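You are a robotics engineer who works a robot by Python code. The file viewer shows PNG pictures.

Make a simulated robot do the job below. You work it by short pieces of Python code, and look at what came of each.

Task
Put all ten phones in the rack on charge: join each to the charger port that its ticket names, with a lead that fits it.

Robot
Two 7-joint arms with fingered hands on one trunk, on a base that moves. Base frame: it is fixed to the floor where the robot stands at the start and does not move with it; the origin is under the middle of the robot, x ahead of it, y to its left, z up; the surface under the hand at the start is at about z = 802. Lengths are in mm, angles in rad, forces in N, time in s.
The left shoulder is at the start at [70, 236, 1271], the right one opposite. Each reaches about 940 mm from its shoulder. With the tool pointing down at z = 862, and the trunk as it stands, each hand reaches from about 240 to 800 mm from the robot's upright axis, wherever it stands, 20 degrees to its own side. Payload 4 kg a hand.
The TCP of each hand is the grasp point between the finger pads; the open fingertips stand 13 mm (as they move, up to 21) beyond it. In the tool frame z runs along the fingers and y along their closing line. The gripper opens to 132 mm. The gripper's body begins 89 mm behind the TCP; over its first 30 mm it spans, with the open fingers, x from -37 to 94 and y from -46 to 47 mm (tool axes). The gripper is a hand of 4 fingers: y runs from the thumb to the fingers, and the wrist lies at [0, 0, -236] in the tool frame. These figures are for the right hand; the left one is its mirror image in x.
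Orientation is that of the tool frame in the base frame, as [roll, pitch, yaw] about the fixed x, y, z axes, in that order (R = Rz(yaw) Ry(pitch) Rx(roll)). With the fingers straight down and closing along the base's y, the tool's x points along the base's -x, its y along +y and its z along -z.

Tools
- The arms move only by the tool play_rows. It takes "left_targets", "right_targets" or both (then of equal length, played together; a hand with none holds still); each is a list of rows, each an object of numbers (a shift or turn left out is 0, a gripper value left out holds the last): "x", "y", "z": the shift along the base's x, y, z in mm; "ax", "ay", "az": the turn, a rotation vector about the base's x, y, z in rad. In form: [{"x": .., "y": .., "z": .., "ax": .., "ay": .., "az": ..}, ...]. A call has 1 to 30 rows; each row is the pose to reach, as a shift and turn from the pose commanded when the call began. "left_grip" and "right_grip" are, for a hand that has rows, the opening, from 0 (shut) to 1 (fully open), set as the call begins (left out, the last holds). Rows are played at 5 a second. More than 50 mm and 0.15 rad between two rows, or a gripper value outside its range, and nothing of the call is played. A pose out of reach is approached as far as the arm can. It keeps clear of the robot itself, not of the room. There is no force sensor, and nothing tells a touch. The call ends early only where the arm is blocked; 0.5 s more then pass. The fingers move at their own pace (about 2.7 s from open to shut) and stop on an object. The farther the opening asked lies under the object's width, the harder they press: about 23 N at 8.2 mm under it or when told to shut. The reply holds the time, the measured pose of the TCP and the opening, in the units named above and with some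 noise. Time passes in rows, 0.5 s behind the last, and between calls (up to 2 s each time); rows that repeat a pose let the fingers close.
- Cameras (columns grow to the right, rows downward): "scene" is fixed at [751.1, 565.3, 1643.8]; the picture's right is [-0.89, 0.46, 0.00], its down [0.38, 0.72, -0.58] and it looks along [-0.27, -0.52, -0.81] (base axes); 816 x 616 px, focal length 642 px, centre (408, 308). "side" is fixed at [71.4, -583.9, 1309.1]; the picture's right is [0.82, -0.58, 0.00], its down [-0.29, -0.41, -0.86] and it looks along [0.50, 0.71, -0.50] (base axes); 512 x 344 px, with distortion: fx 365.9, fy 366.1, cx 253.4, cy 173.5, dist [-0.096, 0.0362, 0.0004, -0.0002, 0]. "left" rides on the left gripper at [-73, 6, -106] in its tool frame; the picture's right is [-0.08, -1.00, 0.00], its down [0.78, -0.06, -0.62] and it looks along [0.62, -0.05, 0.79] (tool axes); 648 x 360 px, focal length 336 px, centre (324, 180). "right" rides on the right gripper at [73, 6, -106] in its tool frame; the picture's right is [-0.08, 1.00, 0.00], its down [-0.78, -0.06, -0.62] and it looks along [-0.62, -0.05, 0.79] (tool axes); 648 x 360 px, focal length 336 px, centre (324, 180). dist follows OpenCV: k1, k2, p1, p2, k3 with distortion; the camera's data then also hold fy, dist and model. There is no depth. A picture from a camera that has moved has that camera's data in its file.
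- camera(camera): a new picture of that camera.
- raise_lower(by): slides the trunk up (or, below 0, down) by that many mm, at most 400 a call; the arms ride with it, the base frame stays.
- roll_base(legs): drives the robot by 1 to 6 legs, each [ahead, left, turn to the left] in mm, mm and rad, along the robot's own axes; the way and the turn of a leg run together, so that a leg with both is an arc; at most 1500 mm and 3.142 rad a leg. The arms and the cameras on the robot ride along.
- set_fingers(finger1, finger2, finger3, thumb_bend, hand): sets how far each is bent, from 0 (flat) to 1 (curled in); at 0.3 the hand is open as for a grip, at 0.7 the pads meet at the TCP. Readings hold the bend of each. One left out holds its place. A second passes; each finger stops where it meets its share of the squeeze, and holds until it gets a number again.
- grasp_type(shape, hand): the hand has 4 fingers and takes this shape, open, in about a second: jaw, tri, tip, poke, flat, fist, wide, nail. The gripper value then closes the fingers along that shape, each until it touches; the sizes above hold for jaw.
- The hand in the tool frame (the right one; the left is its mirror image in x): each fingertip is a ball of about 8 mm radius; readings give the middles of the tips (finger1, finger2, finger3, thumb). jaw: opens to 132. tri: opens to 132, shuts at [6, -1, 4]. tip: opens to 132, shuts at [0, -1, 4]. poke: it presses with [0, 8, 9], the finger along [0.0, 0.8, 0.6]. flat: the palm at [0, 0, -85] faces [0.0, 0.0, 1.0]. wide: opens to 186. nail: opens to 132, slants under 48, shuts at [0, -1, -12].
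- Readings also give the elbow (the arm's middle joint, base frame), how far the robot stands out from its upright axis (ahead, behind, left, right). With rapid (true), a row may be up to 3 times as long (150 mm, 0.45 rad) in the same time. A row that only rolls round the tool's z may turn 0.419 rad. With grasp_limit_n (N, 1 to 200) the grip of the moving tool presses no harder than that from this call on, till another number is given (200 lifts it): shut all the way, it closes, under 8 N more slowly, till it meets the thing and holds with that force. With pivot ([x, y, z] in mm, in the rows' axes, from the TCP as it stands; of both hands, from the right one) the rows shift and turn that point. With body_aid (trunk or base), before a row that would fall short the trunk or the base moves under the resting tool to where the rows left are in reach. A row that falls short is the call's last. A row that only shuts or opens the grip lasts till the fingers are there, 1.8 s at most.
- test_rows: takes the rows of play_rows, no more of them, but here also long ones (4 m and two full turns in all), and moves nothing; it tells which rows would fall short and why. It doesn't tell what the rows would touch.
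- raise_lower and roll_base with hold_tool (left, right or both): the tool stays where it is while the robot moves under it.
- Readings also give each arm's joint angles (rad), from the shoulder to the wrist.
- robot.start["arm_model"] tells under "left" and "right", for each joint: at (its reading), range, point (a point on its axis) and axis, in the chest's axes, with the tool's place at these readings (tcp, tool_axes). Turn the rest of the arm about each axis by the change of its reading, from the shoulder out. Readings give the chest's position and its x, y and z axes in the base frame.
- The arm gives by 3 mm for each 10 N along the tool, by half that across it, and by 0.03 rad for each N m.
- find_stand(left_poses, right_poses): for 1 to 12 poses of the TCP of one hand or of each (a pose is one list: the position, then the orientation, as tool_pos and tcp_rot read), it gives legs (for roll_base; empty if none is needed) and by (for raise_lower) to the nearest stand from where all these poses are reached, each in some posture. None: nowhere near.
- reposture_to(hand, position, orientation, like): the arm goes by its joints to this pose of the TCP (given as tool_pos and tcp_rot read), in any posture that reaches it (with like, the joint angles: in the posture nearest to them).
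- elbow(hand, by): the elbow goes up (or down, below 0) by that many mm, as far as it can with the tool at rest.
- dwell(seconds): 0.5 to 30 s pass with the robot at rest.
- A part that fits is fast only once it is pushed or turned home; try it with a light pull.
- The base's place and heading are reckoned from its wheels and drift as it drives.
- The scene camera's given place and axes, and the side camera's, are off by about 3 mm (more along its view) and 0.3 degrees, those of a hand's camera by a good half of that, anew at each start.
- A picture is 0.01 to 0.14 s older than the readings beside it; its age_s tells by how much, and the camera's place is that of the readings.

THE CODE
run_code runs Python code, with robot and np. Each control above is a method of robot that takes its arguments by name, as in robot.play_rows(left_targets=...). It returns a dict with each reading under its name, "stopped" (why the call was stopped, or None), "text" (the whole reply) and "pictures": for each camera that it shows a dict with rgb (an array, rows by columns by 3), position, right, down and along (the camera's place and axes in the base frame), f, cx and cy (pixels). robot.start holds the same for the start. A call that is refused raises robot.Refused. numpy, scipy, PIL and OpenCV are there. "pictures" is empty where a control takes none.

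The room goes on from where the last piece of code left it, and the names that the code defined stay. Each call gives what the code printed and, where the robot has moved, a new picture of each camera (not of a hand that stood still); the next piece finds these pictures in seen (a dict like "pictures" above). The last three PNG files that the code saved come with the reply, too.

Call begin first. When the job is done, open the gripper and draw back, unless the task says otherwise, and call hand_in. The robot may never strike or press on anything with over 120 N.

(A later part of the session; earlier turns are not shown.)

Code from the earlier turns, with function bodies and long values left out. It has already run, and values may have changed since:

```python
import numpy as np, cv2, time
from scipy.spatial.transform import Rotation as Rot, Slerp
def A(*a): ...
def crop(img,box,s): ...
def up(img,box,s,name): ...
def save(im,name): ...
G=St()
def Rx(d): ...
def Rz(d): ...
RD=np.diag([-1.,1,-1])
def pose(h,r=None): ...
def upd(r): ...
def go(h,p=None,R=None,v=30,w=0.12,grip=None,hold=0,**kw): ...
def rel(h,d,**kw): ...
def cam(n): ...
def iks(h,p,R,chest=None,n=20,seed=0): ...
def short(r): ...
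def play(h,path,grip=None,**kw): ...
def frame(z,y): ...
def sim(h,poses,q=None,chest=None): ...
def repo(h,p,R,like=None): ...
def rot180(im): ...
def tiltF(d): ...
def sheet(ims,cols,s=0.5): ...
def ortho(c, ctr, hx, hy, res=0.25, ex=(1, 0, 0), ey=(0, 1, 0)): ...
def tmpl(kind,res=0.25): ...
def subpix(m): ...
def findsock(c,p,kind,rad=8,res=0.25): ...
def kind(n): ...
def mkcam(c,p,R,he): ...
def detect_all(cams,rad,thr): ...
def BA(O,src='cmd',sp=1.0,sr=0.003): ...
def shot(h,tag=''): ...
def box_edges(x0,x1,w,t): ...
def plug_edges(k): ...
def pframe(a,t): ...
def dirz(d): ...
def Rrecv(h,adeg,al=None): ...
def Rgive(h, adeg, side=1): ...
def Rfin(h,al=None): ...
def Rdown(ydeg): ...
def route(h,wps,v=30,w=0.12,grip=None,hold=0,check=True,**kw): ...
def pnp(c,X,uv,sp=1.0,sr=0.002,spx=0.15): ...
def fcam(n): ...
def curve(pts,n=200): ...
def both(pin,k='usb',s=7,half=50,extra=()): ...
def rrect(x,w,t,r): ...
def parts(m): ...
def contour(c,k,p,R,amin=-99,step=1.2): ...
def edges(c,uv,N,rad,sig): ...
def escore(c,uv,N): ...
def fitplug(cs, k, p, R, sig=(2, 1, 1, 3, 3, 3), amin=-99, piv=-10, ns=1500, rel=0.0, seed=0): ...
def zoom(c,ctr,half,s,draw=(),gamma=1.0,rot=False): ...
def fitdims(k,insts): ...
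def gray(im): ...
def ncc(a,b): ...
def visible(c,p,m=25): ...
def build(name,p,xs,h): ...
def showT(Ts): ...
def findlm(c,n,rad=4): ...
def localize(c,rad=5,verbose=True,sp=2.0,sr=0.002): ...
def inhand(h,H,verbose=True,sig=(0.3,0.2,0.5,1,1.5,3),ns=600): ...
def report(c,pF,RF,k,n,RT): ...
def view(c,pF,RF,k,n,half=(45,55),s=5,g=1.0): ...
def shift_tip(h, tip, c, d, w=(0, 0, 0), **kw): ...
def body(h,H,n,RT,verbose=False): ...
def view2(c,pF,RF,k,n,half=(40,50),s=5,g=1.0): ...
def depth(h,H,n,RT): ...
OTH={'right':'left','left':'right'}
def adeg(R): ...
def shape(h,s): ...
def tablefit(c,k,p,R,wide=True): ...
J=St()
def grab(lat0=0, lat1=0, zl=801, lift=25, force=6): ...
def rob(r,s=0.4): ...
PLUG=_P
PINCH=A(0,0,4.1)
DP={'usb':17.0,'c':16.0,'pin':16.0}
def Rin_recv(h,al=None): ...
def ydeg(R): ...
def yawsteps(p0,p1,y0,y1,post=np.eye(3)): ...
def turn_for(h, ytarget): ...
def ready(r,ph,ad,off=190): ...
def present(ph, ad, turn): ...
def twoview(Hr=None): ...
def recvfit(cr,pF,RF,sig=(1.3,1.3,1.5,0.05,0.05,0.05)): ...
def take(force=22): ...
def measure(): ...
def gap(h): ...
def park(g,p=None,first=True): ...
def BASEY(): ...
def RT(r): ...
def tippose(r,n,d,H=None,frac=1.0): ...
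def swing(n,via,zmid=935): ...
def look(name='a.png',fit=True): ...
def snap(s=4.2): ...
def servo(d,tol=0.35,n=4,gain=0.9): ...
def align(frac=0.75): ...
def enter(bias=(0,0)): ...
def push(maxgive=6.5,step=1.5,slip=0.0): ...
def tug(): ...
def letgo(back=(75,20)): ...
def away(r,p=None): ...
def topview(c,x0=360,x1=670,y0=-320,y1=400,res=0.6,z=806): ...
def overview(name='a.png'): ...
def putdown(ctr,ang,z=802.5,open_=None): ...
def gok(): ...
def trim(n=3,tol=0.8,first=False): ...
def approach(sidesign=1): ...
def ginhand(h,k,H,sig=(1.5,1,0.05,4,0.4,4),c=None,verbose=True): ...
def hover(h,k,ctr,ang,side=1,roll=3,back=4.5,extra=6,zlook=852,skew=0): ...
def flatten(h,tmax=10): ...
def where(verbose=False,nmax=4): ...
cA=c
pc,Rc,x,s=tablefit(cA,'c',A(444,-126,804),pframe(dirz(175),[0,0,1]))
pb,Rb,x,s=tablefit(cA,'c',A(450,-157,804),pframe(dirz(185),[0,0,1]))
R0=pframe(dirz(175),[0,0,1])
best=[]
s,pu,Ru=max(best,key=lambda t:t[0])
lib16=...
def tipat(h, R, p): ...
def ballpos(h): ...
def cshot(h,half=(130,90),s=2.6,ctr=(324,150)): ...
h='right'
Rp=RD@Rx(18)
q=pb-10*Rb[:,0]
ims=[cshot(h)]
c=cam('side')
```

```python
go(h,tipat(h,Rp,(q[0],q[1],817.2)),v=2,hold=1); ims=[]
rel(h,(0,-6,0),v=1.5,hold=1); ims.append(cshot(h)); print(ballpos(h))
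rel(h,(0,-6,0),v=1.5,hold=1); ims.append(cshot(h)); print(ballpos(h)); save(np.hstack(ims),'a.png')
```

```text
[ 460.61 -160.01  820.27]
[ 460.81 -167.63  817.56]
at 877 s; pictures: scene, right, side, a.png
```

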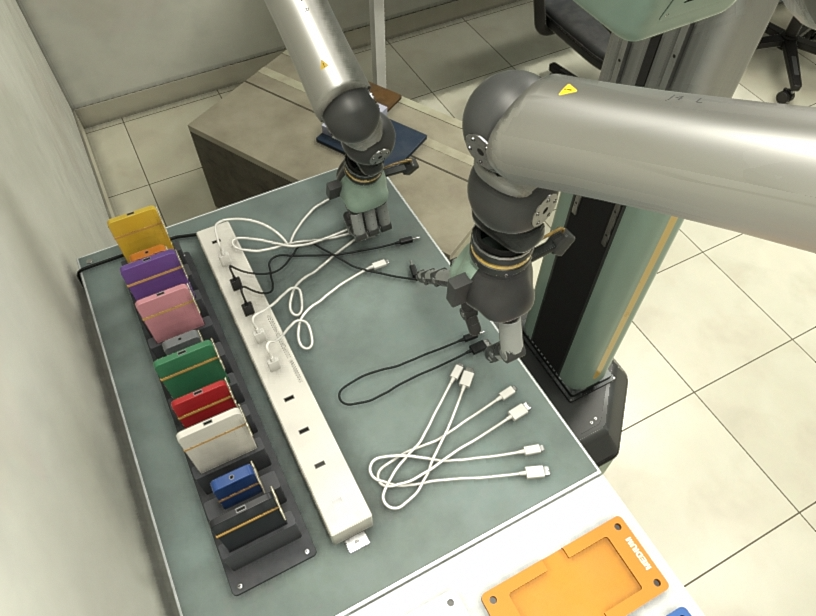

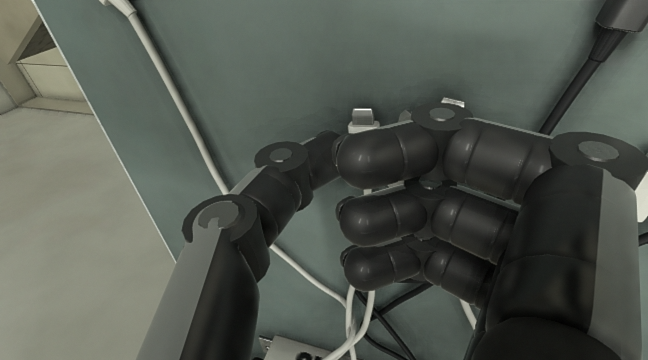

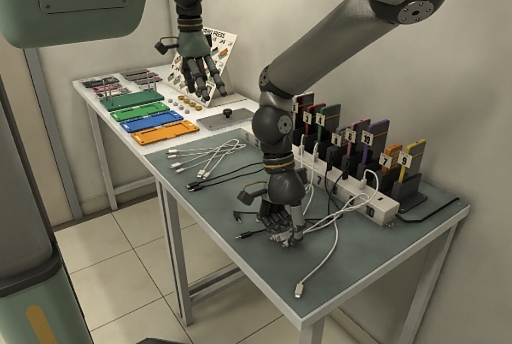

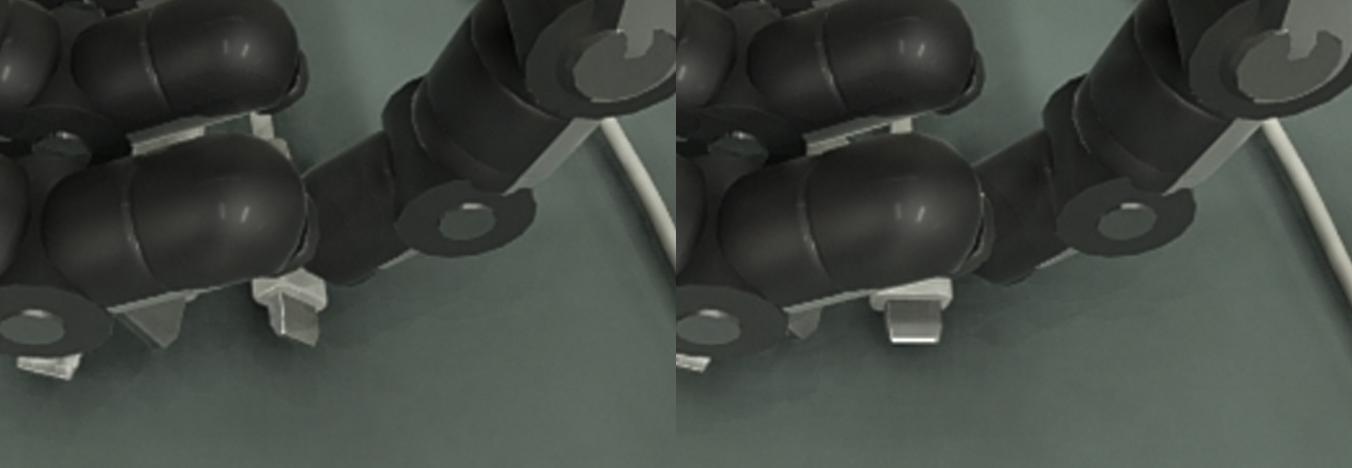

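```python
rel(h,(0,0,25),v=6); Rp=RD@Rx(22)
go(h,tipat(h,Rp,(490,-165,850)),Rp,v=10,hold=2); c=shot(h)
save(zoom(c,A(460,-145,805),(110,70),4),'a.png')
go(h,tipat(h,Rp,(455,-190,850)),Rp,v=10,hold=2); c2=shot(h)
save(zoom(c2,A(460,-145,805),(110,70),4),'b.png')
```

```text
at 881 s; pictures: scene, right, side, a.png, b.png
```

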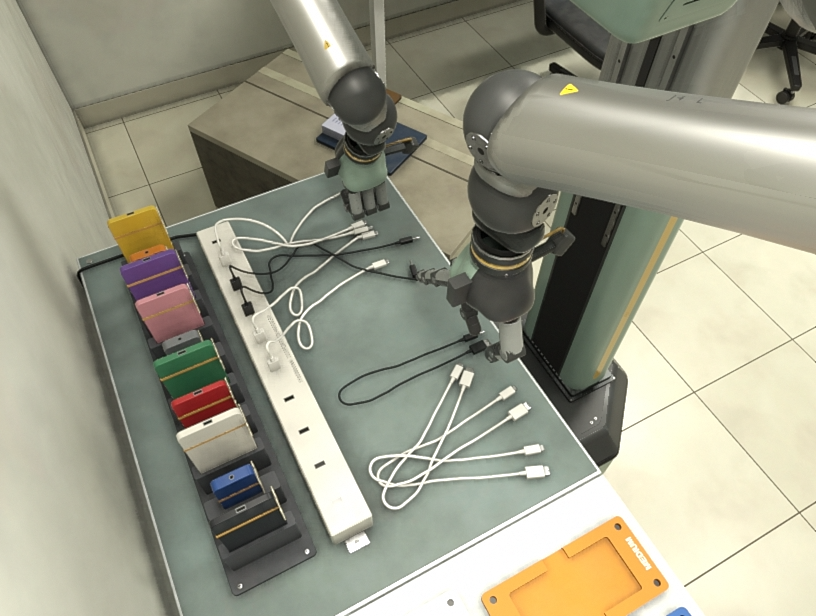

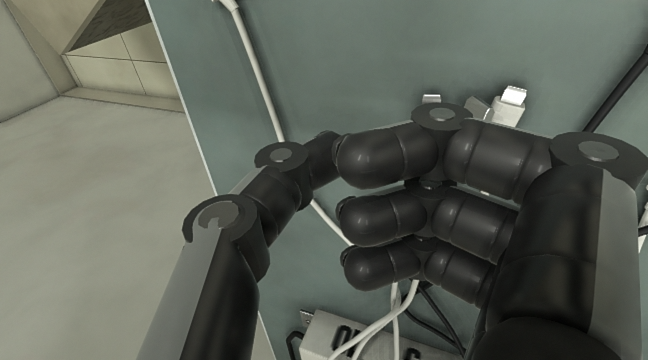

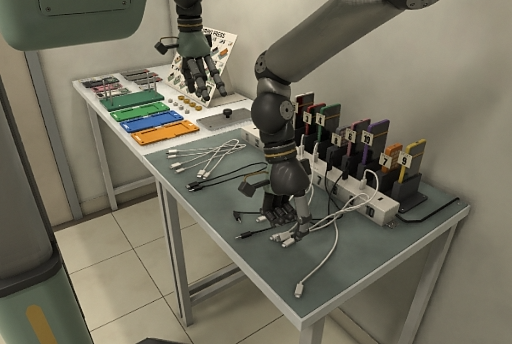

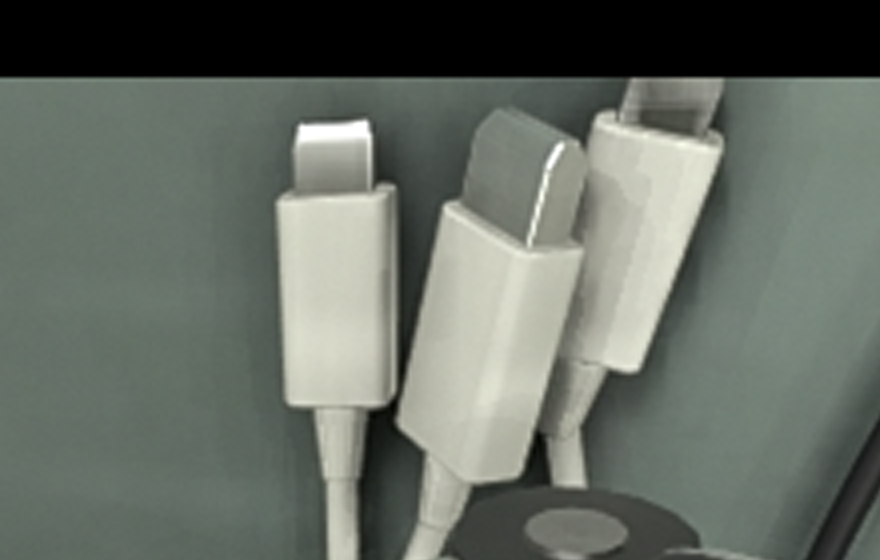

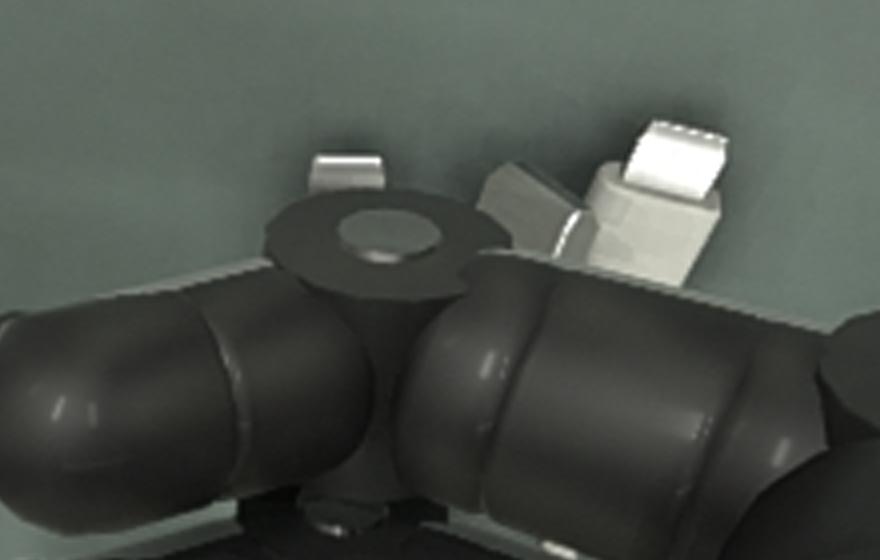

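```python
go(h,tipat(h,Rp,(454,-145.5,835)),Rp,v=8,hold=2); e=ballpos(h)-A(454,-145.5,835); print(e); e[2]=0
for z in (822,818,815.5,813.5):
    go(h,tipat(h,Rp,A(454,-145.5,z)-e),v=2,hold=1); print(z,ballpos(h))
ims=[cshot(h)]
rel(h,(1,-8,0),v=1.5,hold=1); print(ballpos(h)); ims.append(cshot(h)); save(np.hstack(ims),'a.png')
c=cam('side'); up(c['rgb'],(230,170,350,280),6,'b.png')
```

```text
[-3.19 -1.23 -0.74]
822 [ 456.71 -144.33  821.16]
818 [ 455.02 -143.83  818.86]
815.5 [ 457.01 -144.77  818.84]
813.5 [ 456.21 -144.58  817.15]
[ 456.6  -151.91  813.96]
at 889 s; pictures: scene, right, side, a.png, b.png
```

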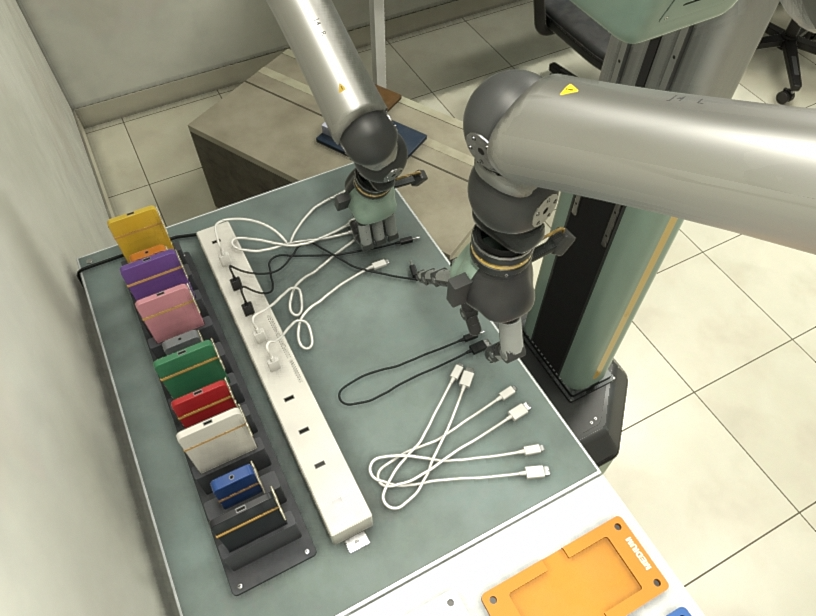

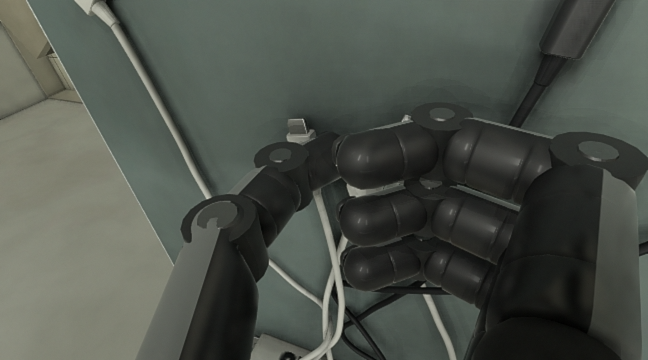

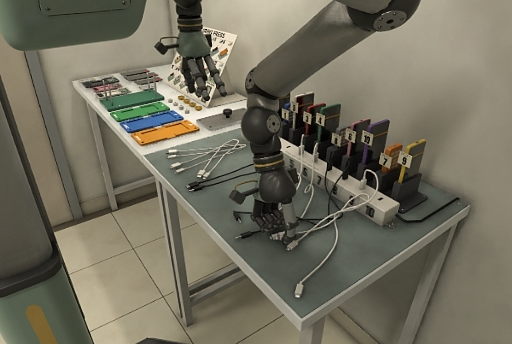

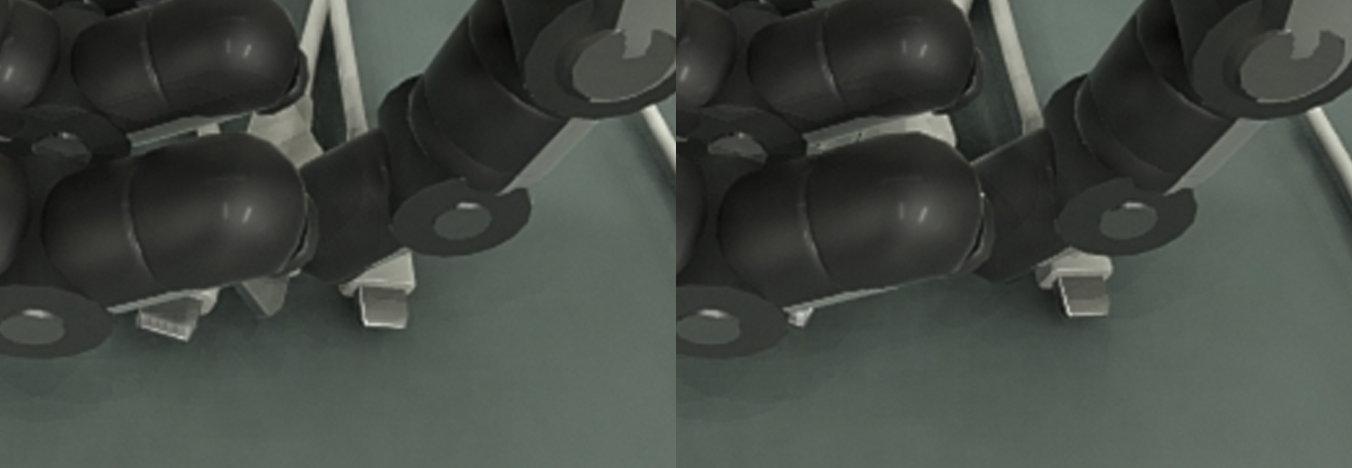

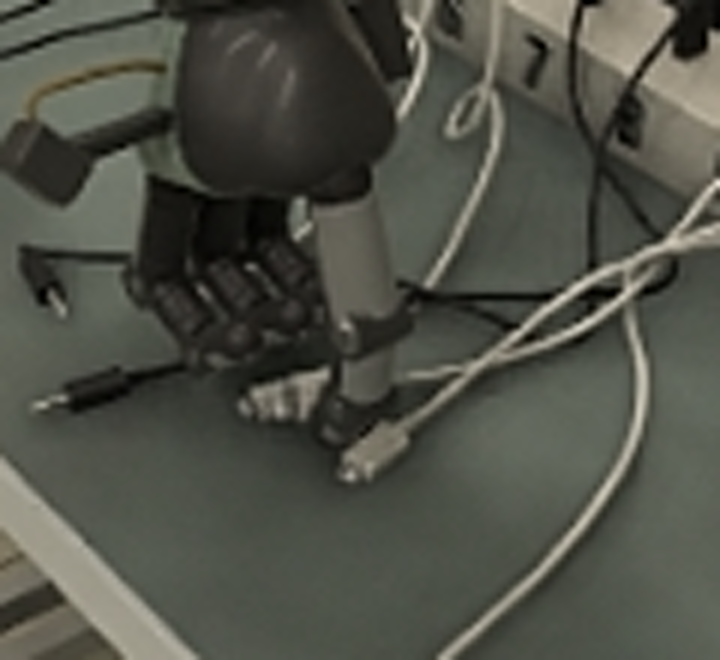

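```python
rel(h,(0,0,0.8),v=1); rel(h,(5,-22,0),v=3); rel(h,(7,-22,0),v=3,hold=1); print(ballpos(h)); rel(h,(0,3,0),v=3); rel(h,(0,0,35),v=8)
go(h,tipat(h,Rp,(530,-175,880)),Rp,v=12,hold=2); c=shot(h); save(topview(c,420,560,-260,-80,0.2),'a.png')
```

```text
[ 470.   -195.71  817.46]
at 898 s; pictures: scene, right, side, a.png
```

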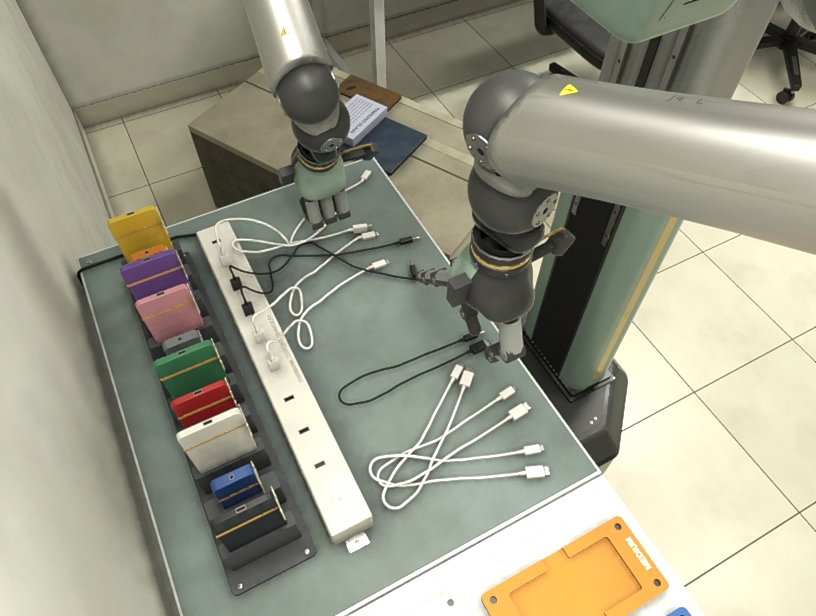

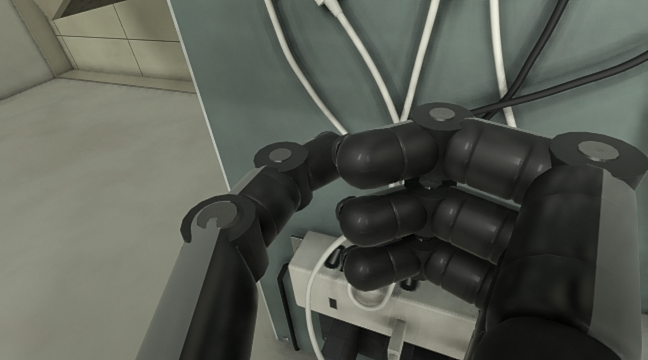

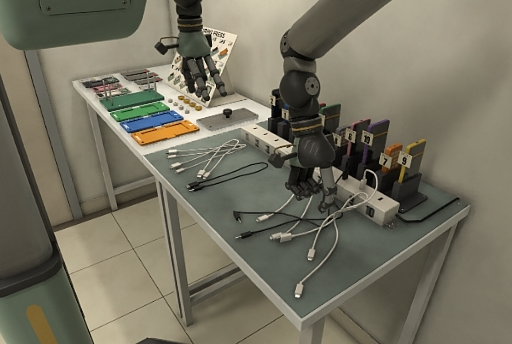

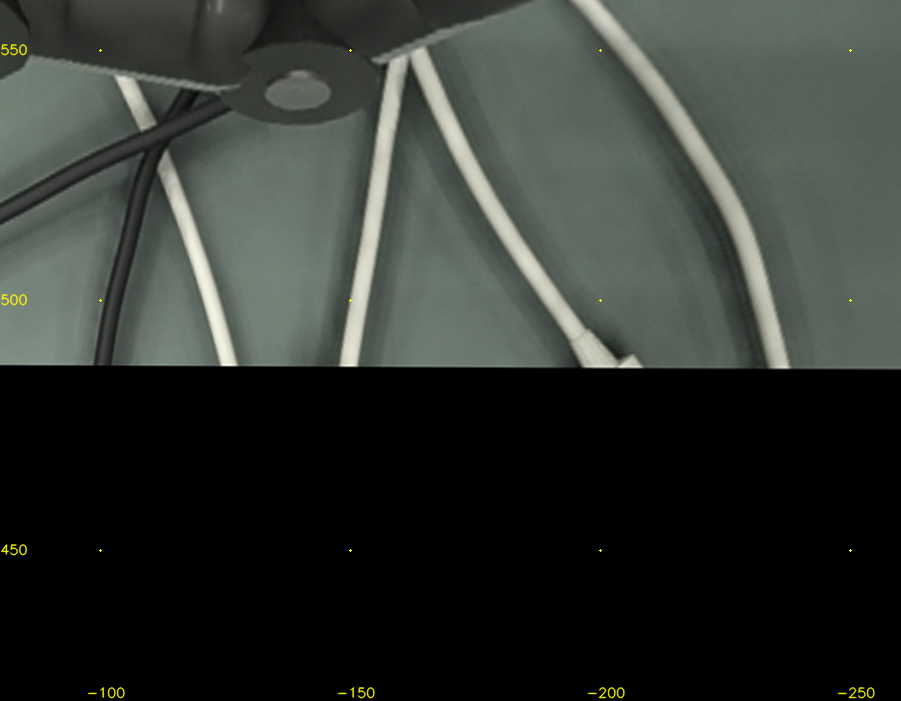

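```python
go(h,tipat(h,Rp,(490,-170,875)),Rp,v=12,hold=2); c=shot(h); save(topview(c,420,530,-260,-80,0.2),'a.png')
pu,Ru,x,s=fitplug([c],'usb',pu,Ru,sig=(2,2,1.5,12,3,5),ns=3000); print(pu,adeg(Ru),Ru[:,2],s)
save(zoom(c,pu-8*Ru[:,0],(60,50),6,[('plug','usb',pu,Ru)]),'b.png')
```

```text
[ 455.67 -137.5   809.35] 162.05278414580562 [-0.17 -0.79  0.58] 4.812752663828305
at 900 s; pictures: scene, right, side, a.png, b.png
```

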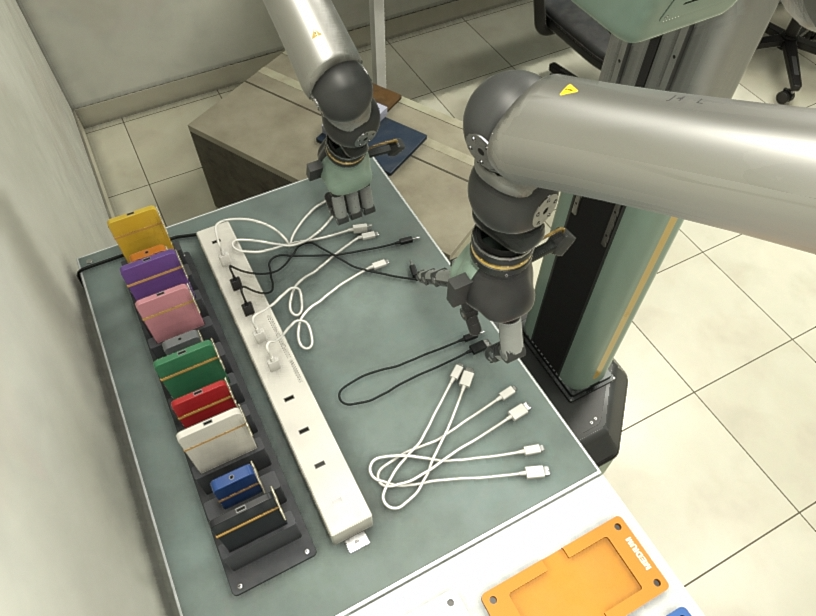

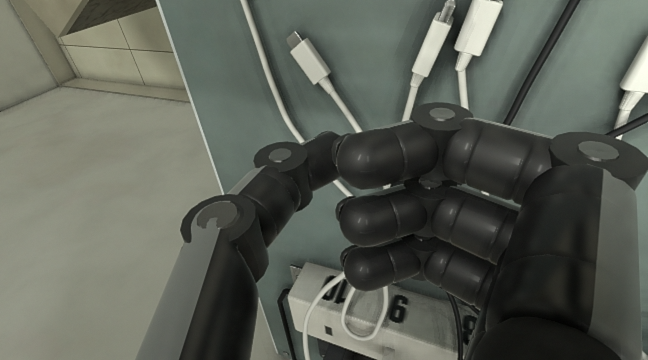

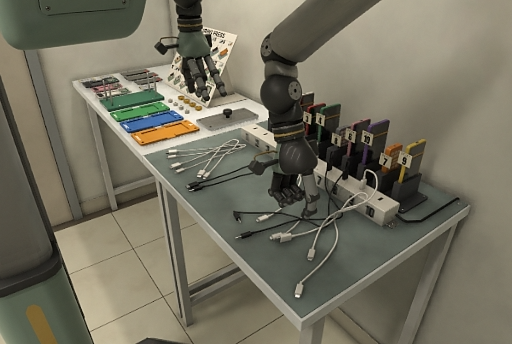

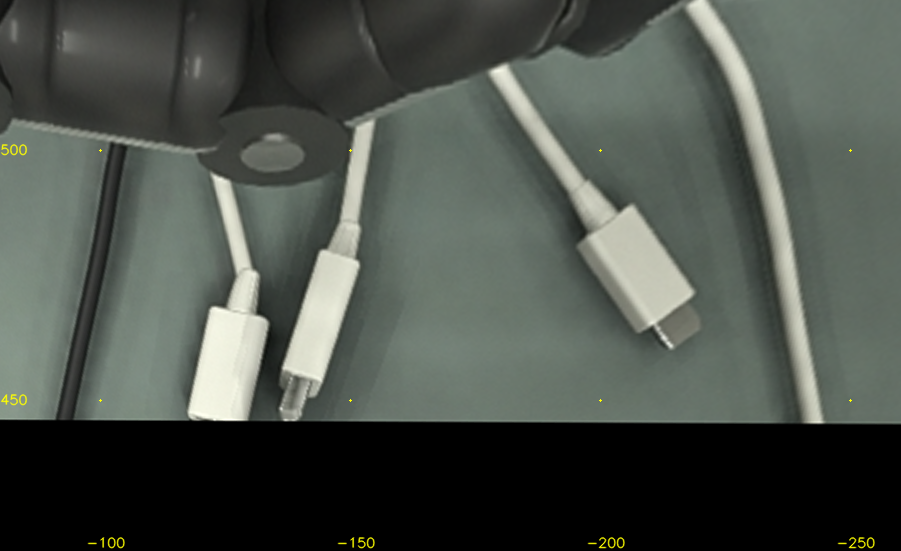

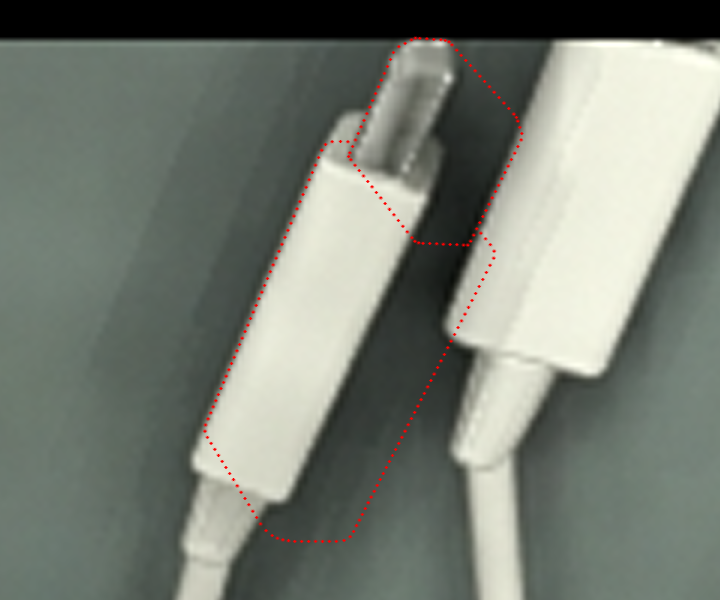

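```python
go(h,tipat(h,Rp,(466,-126,845)),Rp,v=10,hold=1); go(h,tipat(h,Rp,(466,-126,825)),Rp,v=4,hold=2); print(ballpos(h))
go(h,tipat(h,Rp,(466,-142,824.5)),Rp,v=2,hold=1); print(ballpos(h)); c=cam('side'); ims=[crop(c['rgb'],(250,200,330,270),6)]
go(h,tipat(h,Rp,(467,-153,819.5)),Rp,v=2,hold=2); print(ballpos(h)); c=cam('side'); ims.append(crop(c['rgb'],(250,200,330,270),6))
rel(h,(0,0,25),v=5); go(h,tipat(h,Rp,(482,-170,875)),Rp,v=12,hold=2); c=shot(h); save(topview(c,420,530,-260,-80,0.2),'a.png'); save(np.hstack(ims),'b.png')
```

```text
[ 464.5  -127.81  825.56]
[ 465.9  -143.01  824.86]
[ 465.6  -153.51  821.46]
at 910 s; pictures: scene, right, side, a.png, b.png
```

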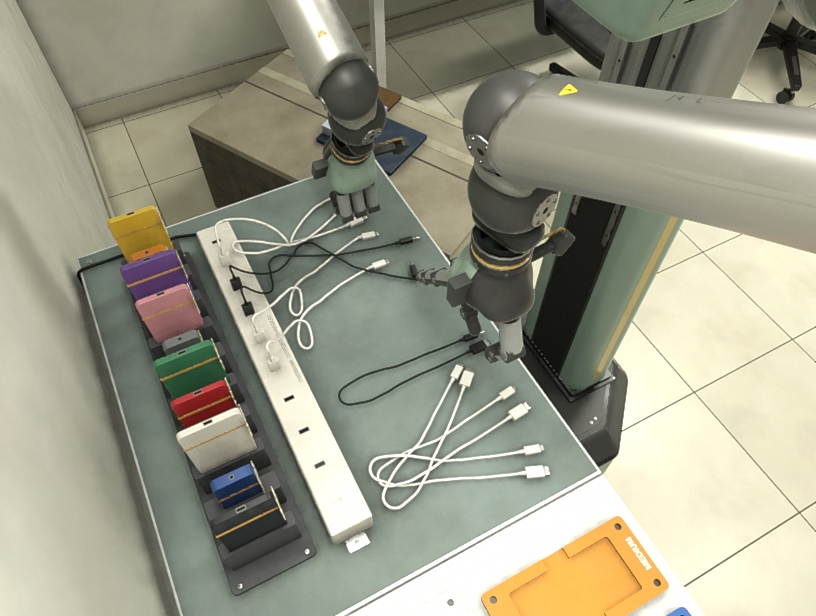

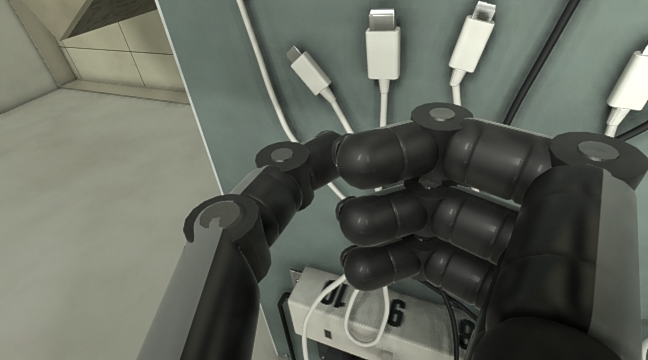

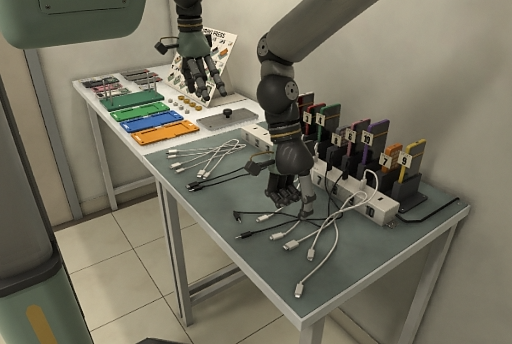

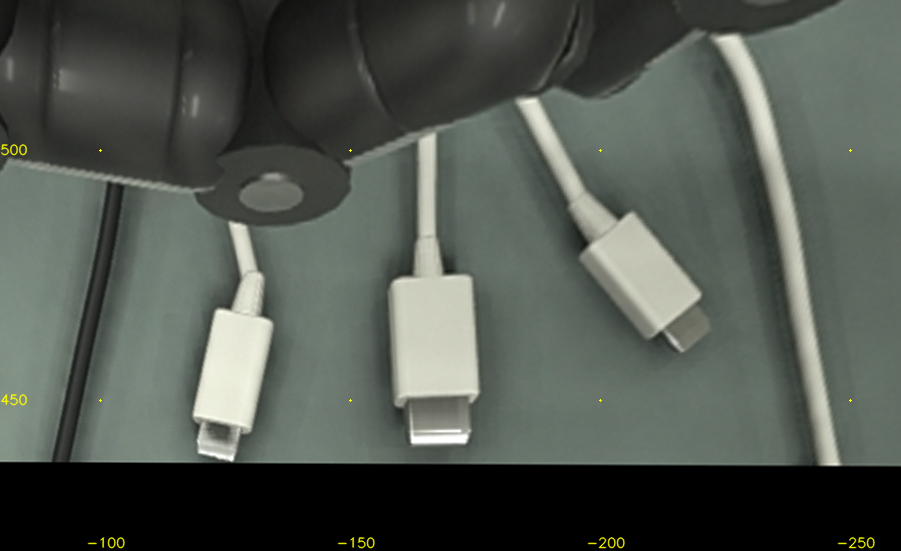

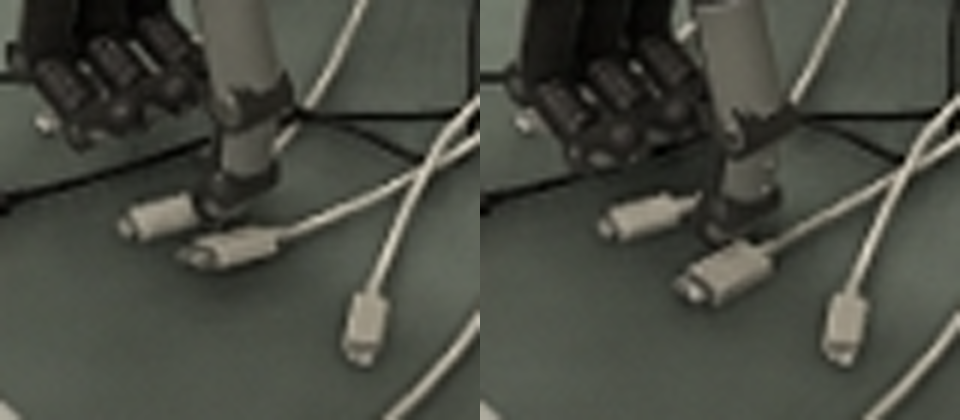

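```python
go(h,tipat(h,Rp,(461,-146,845)),Rp,v=10,hold=1); go(h,tipat(h,Rp,(461,-146,814.5)),Rp,v=4,hold=2); print(ballpos(h))
go(h,tipat(h,Rp,(461,-165,814.5)),Rp,v=2,hold=1); print(ballpos(h)); rel(h,(0,4,0),v=2); rel(h,(0,0,60),v=10)
route(h,[((440,-178,900),RD)],v=15)
hover('right','usb',(462,-179),188,side=1,roll=4.5,back=4.5,extra=5)
```

```text
[ 458.1  -146.67  813.81]
[ 460.   -166.76  814.91]
look [ 454.59 -184.01  804.55] 194.7130380034207 6.72
hover [ 455.43 -183.43  804.52] 194.39955999427443 5.74 [-0.96 -0.29  0.01  0.01 -0.08 -0.31]
at 925 s; pictures: scene, right, side, a.png
```

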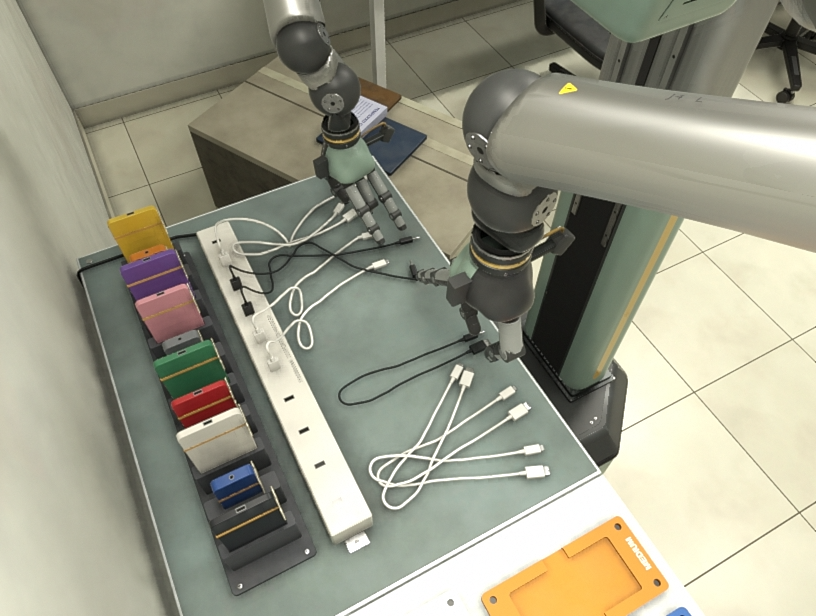

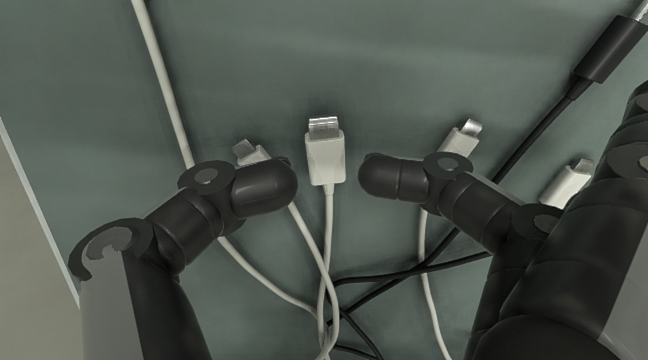

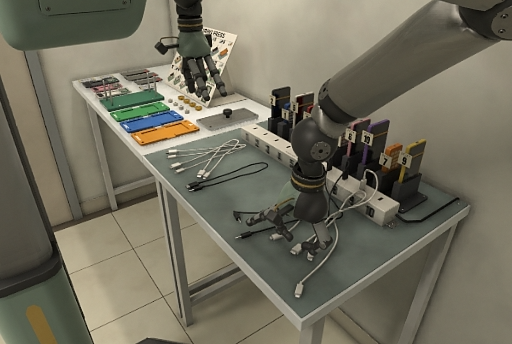

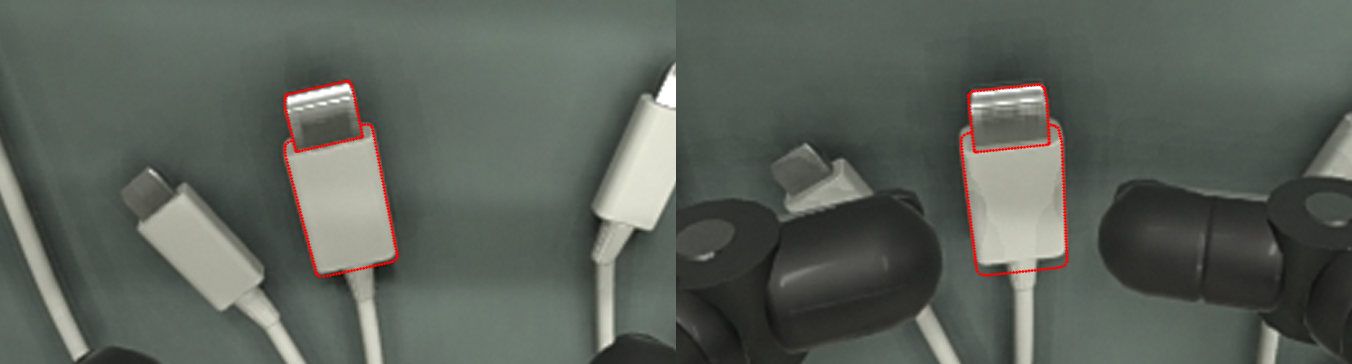

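```python
lib16+=r'''
def slide(d,dyaw=0,back=-4.0,lift=3):
    h,k=J.h,J.k; m=PLUG[k]; Rg=Rgive(h,adeg(J.R)+J.skew,J.side)@Rx(-J.roll); q=J.p-back*J.R[:,0]-J.err*0.6
    w=(m['tw'] if back<0 else m['W'])
    route(h,[((q[0],q[1],815),Rg),((q[0],q[1],800),Rg)],v=3.5,hold=1,check=False,grip=(w+5)/132); print('landed',pose(h)[0][2]); ims=[zoom(shot(h),(324,170),(80,55),2.7)]
    go(h,grip=(w-2)/132,hold=2,grasp_limit_n=12); go(h,grip=0.005,hold=3,grasp_limit_n=5); print('closed',G.last[h+'_width'])
    rel(h,(0,0,lift+1),v=2); go(h,G.cmd[h][0]+A(d[0],d[1],0),Rz(dyaw)@Rg,v=4,w=0.04,hold=1); ims.append(zoom(shot(h),(324,170),(80,55),2.7))
    rel(h,(0,0,-lift+1),v=2); go(h,grip=(m['W']+7)/132,hold=3,grasp_limit_n=12); rel(h,(0,0,30),v=8); save(np.hstack(ims),'b.png')
'''
exec(lib16); open('lib16.py','w').write(lib16)
slide((-24,-6),dyaw=-8)
hover('right','usb',(442,-188),188,side=1,roll=4.5,back=4.5,extra=5)
```

```text
landed 800.1
closed 7.6
look [ 433.94 -194.38  804.52] 188.6517138026358 7.15
hover [ 434.27 -192.96  804.51] 188.48450690189824 6.26 [-0.54 -1.32  0.    0.13 -0.03 -0.17]
at 941 s; pictures: scene, right, side, b.png, a.png
```

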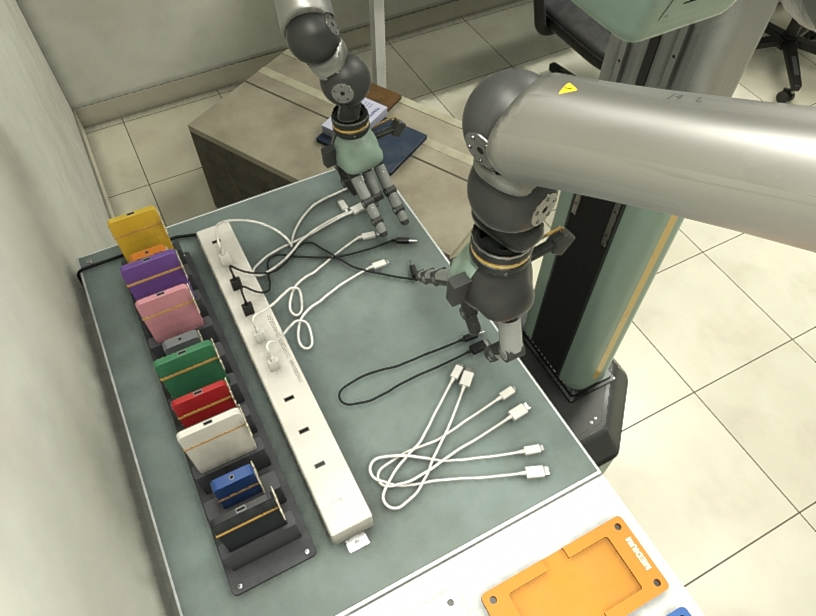

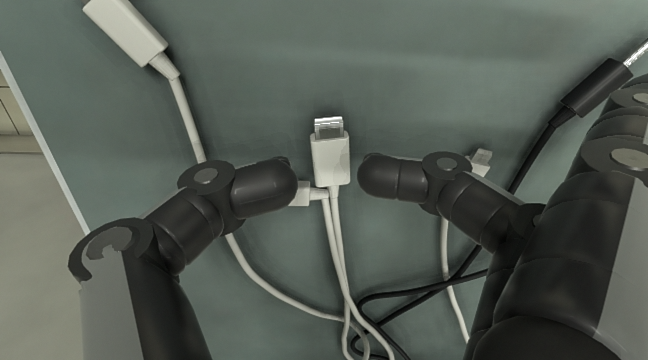

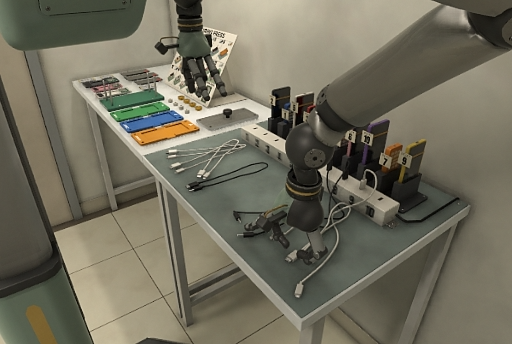

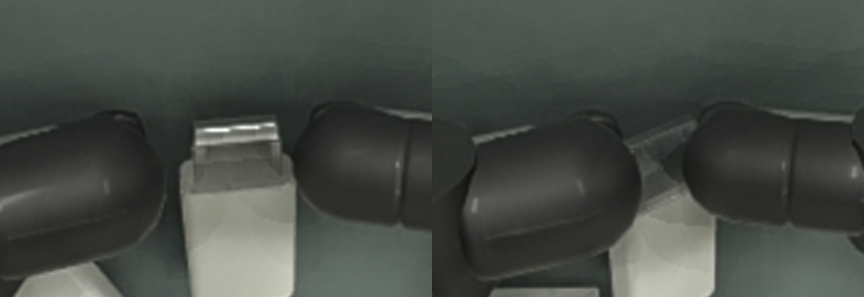

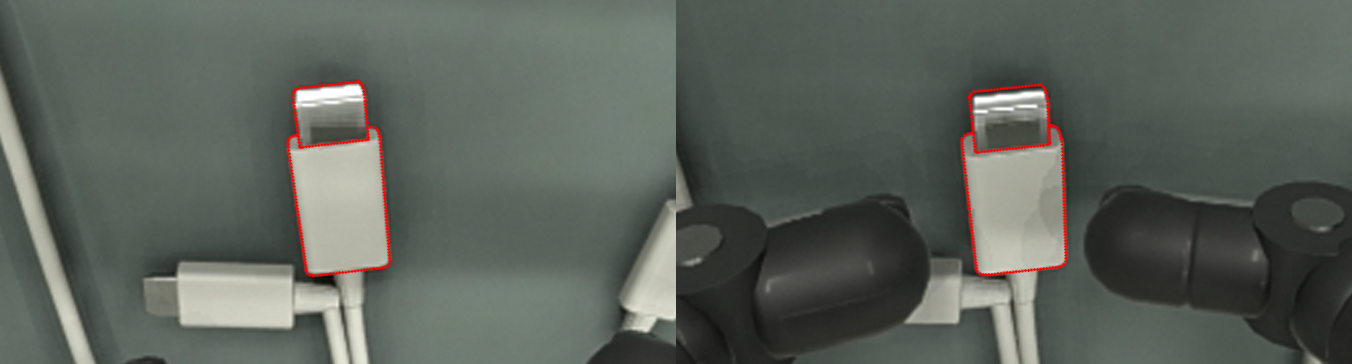

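```python
grab(); print(gok()); c=cam('side'); up(c['rgb'],(220,140,420,320),5,'a.png')
```

```text
landed z 801.4
closed 11.6 z 802.6
in giver [ 3.23 -0.82 -1.99] rot [ 2.58 -0.06  0.13] 4.11 w 10.4
True
at 947 s; pictures: scene, right, side, b.png, a.png
```

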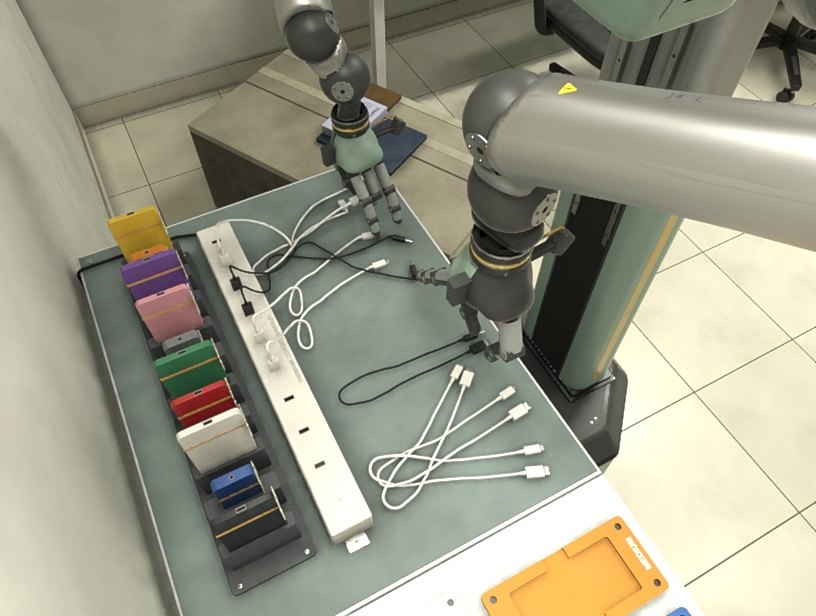

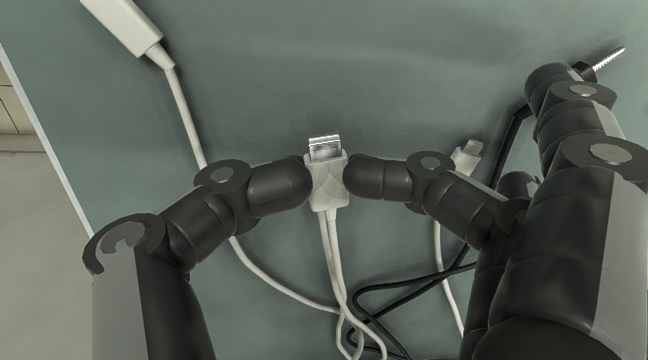

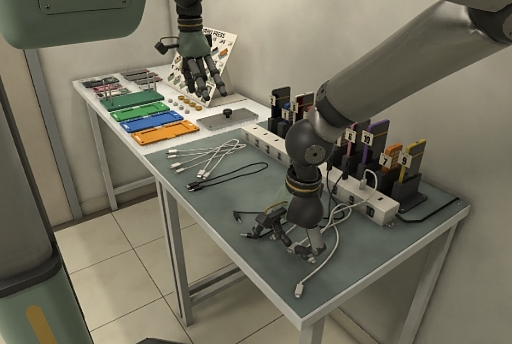

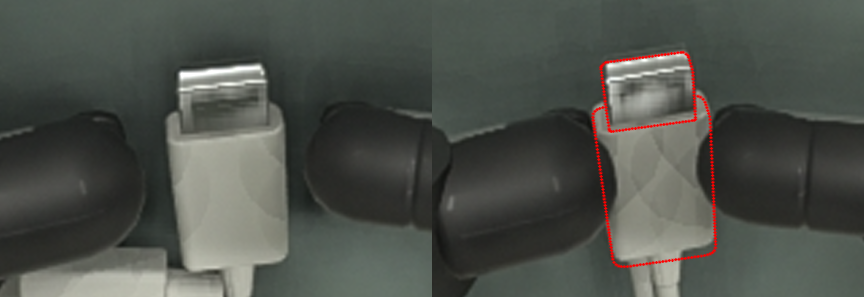

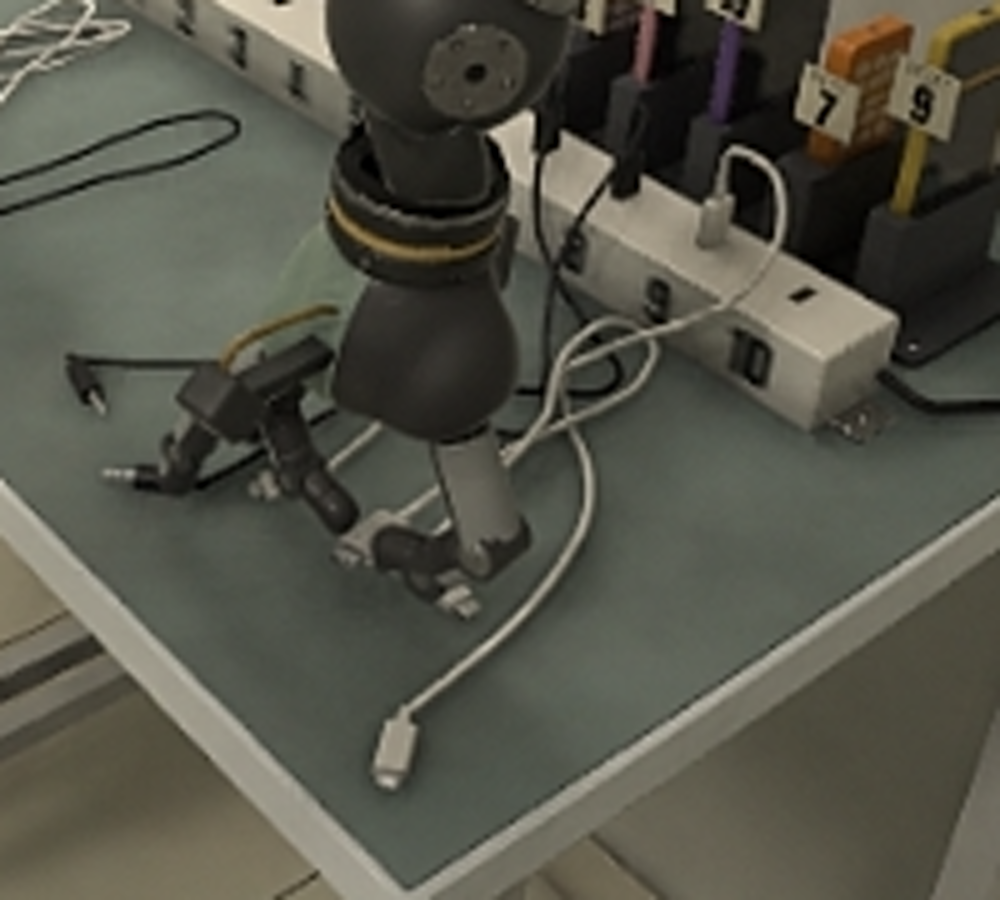

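```python
lib17=r'''
def fit2(sig=(2,1,1,4,5,3),seeds=2):
    g=J.h; r=OTH[g]; k=J.k; cg=shot(g); cr=shot(r); p,R=cg['tool']; out=[]
    for sd in range(seeds):
        pF,RF,x,s=fitplug([cg,cr],k,p+R@J.Hg['p'],R@J.Hg['R'],sig=sig,rel=1.0,piv=-5,seed=sd,ns=2000); out.append((s,pF,RF,x))
    s,pF,RF,x=max(out,key=lambda t:t[0]); J.Hg=dict(p=R.T@(pF-p),R=R.T@RF,k=k); pr,Rm=cr['tool']; p2=pF+x[6:]
    J.Hr=dict(p=Rm.T@(p2-pr),R=Rm.T@RF,k=k); pin=pr+Rm@PINCH; J.pin=RF.T@(pin-p2); J.RFh=RF
    print('fit2',x,round(s,2),'giver',J.Hg['p'],'pinch in plug',J.pin,'rot',np.degrees(Rot.from_matrix(Rin_recv(r).T@J.Hr['R']).as_rotvec()))
    save(np.hstack([zoom(cg,pF-12*RF[:,0],55,5,[('plug',k,pF,RF)],gamma=0.75),zoom(cr,pF-12*RF[:,0],55,5,[('plug',k,p2,RF),('pt',pin)],gamma=0.75)]),'a.png')
def nudge(dp=None):
    r=OTH[J.h]; dp=dp or float(np.clip(abs(J.Hg['p'][0])+11.8,DP[J.k],PLUG[J.k]['L']-4.5))
    d=A(-dp,0,0)-J.pin; print('nudge',d); rel(r,J.RFh@np.clip(d,-4,4),v=3,hold=2)
'''
exec(lib17); open('lib17.py','w').write(lib17)
ph=A(505,-130,945); ready('left',ph,-55); present(ph,-55,+1); approach(); fit2()
```

```text
in giver [ 2.89 -0.87 -2.  ] rot [-0.1  -0.    1.49] 3.52 w 10.2
giver [ 2.22 -0.33 -0.55] recv offset [-1.84 -1.48 -1.39] 2.61 dp 16.0 to go [11.53 -3.07 -1.49]
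giver [ 0.65 -1.1   2.3 ] recv offset [ 0.47  0.31 -0.39] 2.88 dp 16.0 to go [ 1.46  2.88 -3.27]
giver [ 2.52 -0.95  0.62] recv offset [-0.57 -0.34  0.59] 2.95 dp 16.0 to go [ 0.3  -1.91  1.35]
giver [ 3.05 -0.86  0.63] recv offset [-1.22 -0.79 -0.3 ] 2.97 dp 16.0 to go [-0.31 -0.68 -0.23]
fit2 [ 0.99  0.15 -0.08  0.2  -8.13 -1.37  0.2   0.45  0.01] 3.24 giver [ 3.99 -0.88 -0.01] pinch in plug [-17.51  -0.99   1.77] rot [-1.18 -8.02  0.17]
at 985 s; pictures: scene, right, left, side, a.png
```

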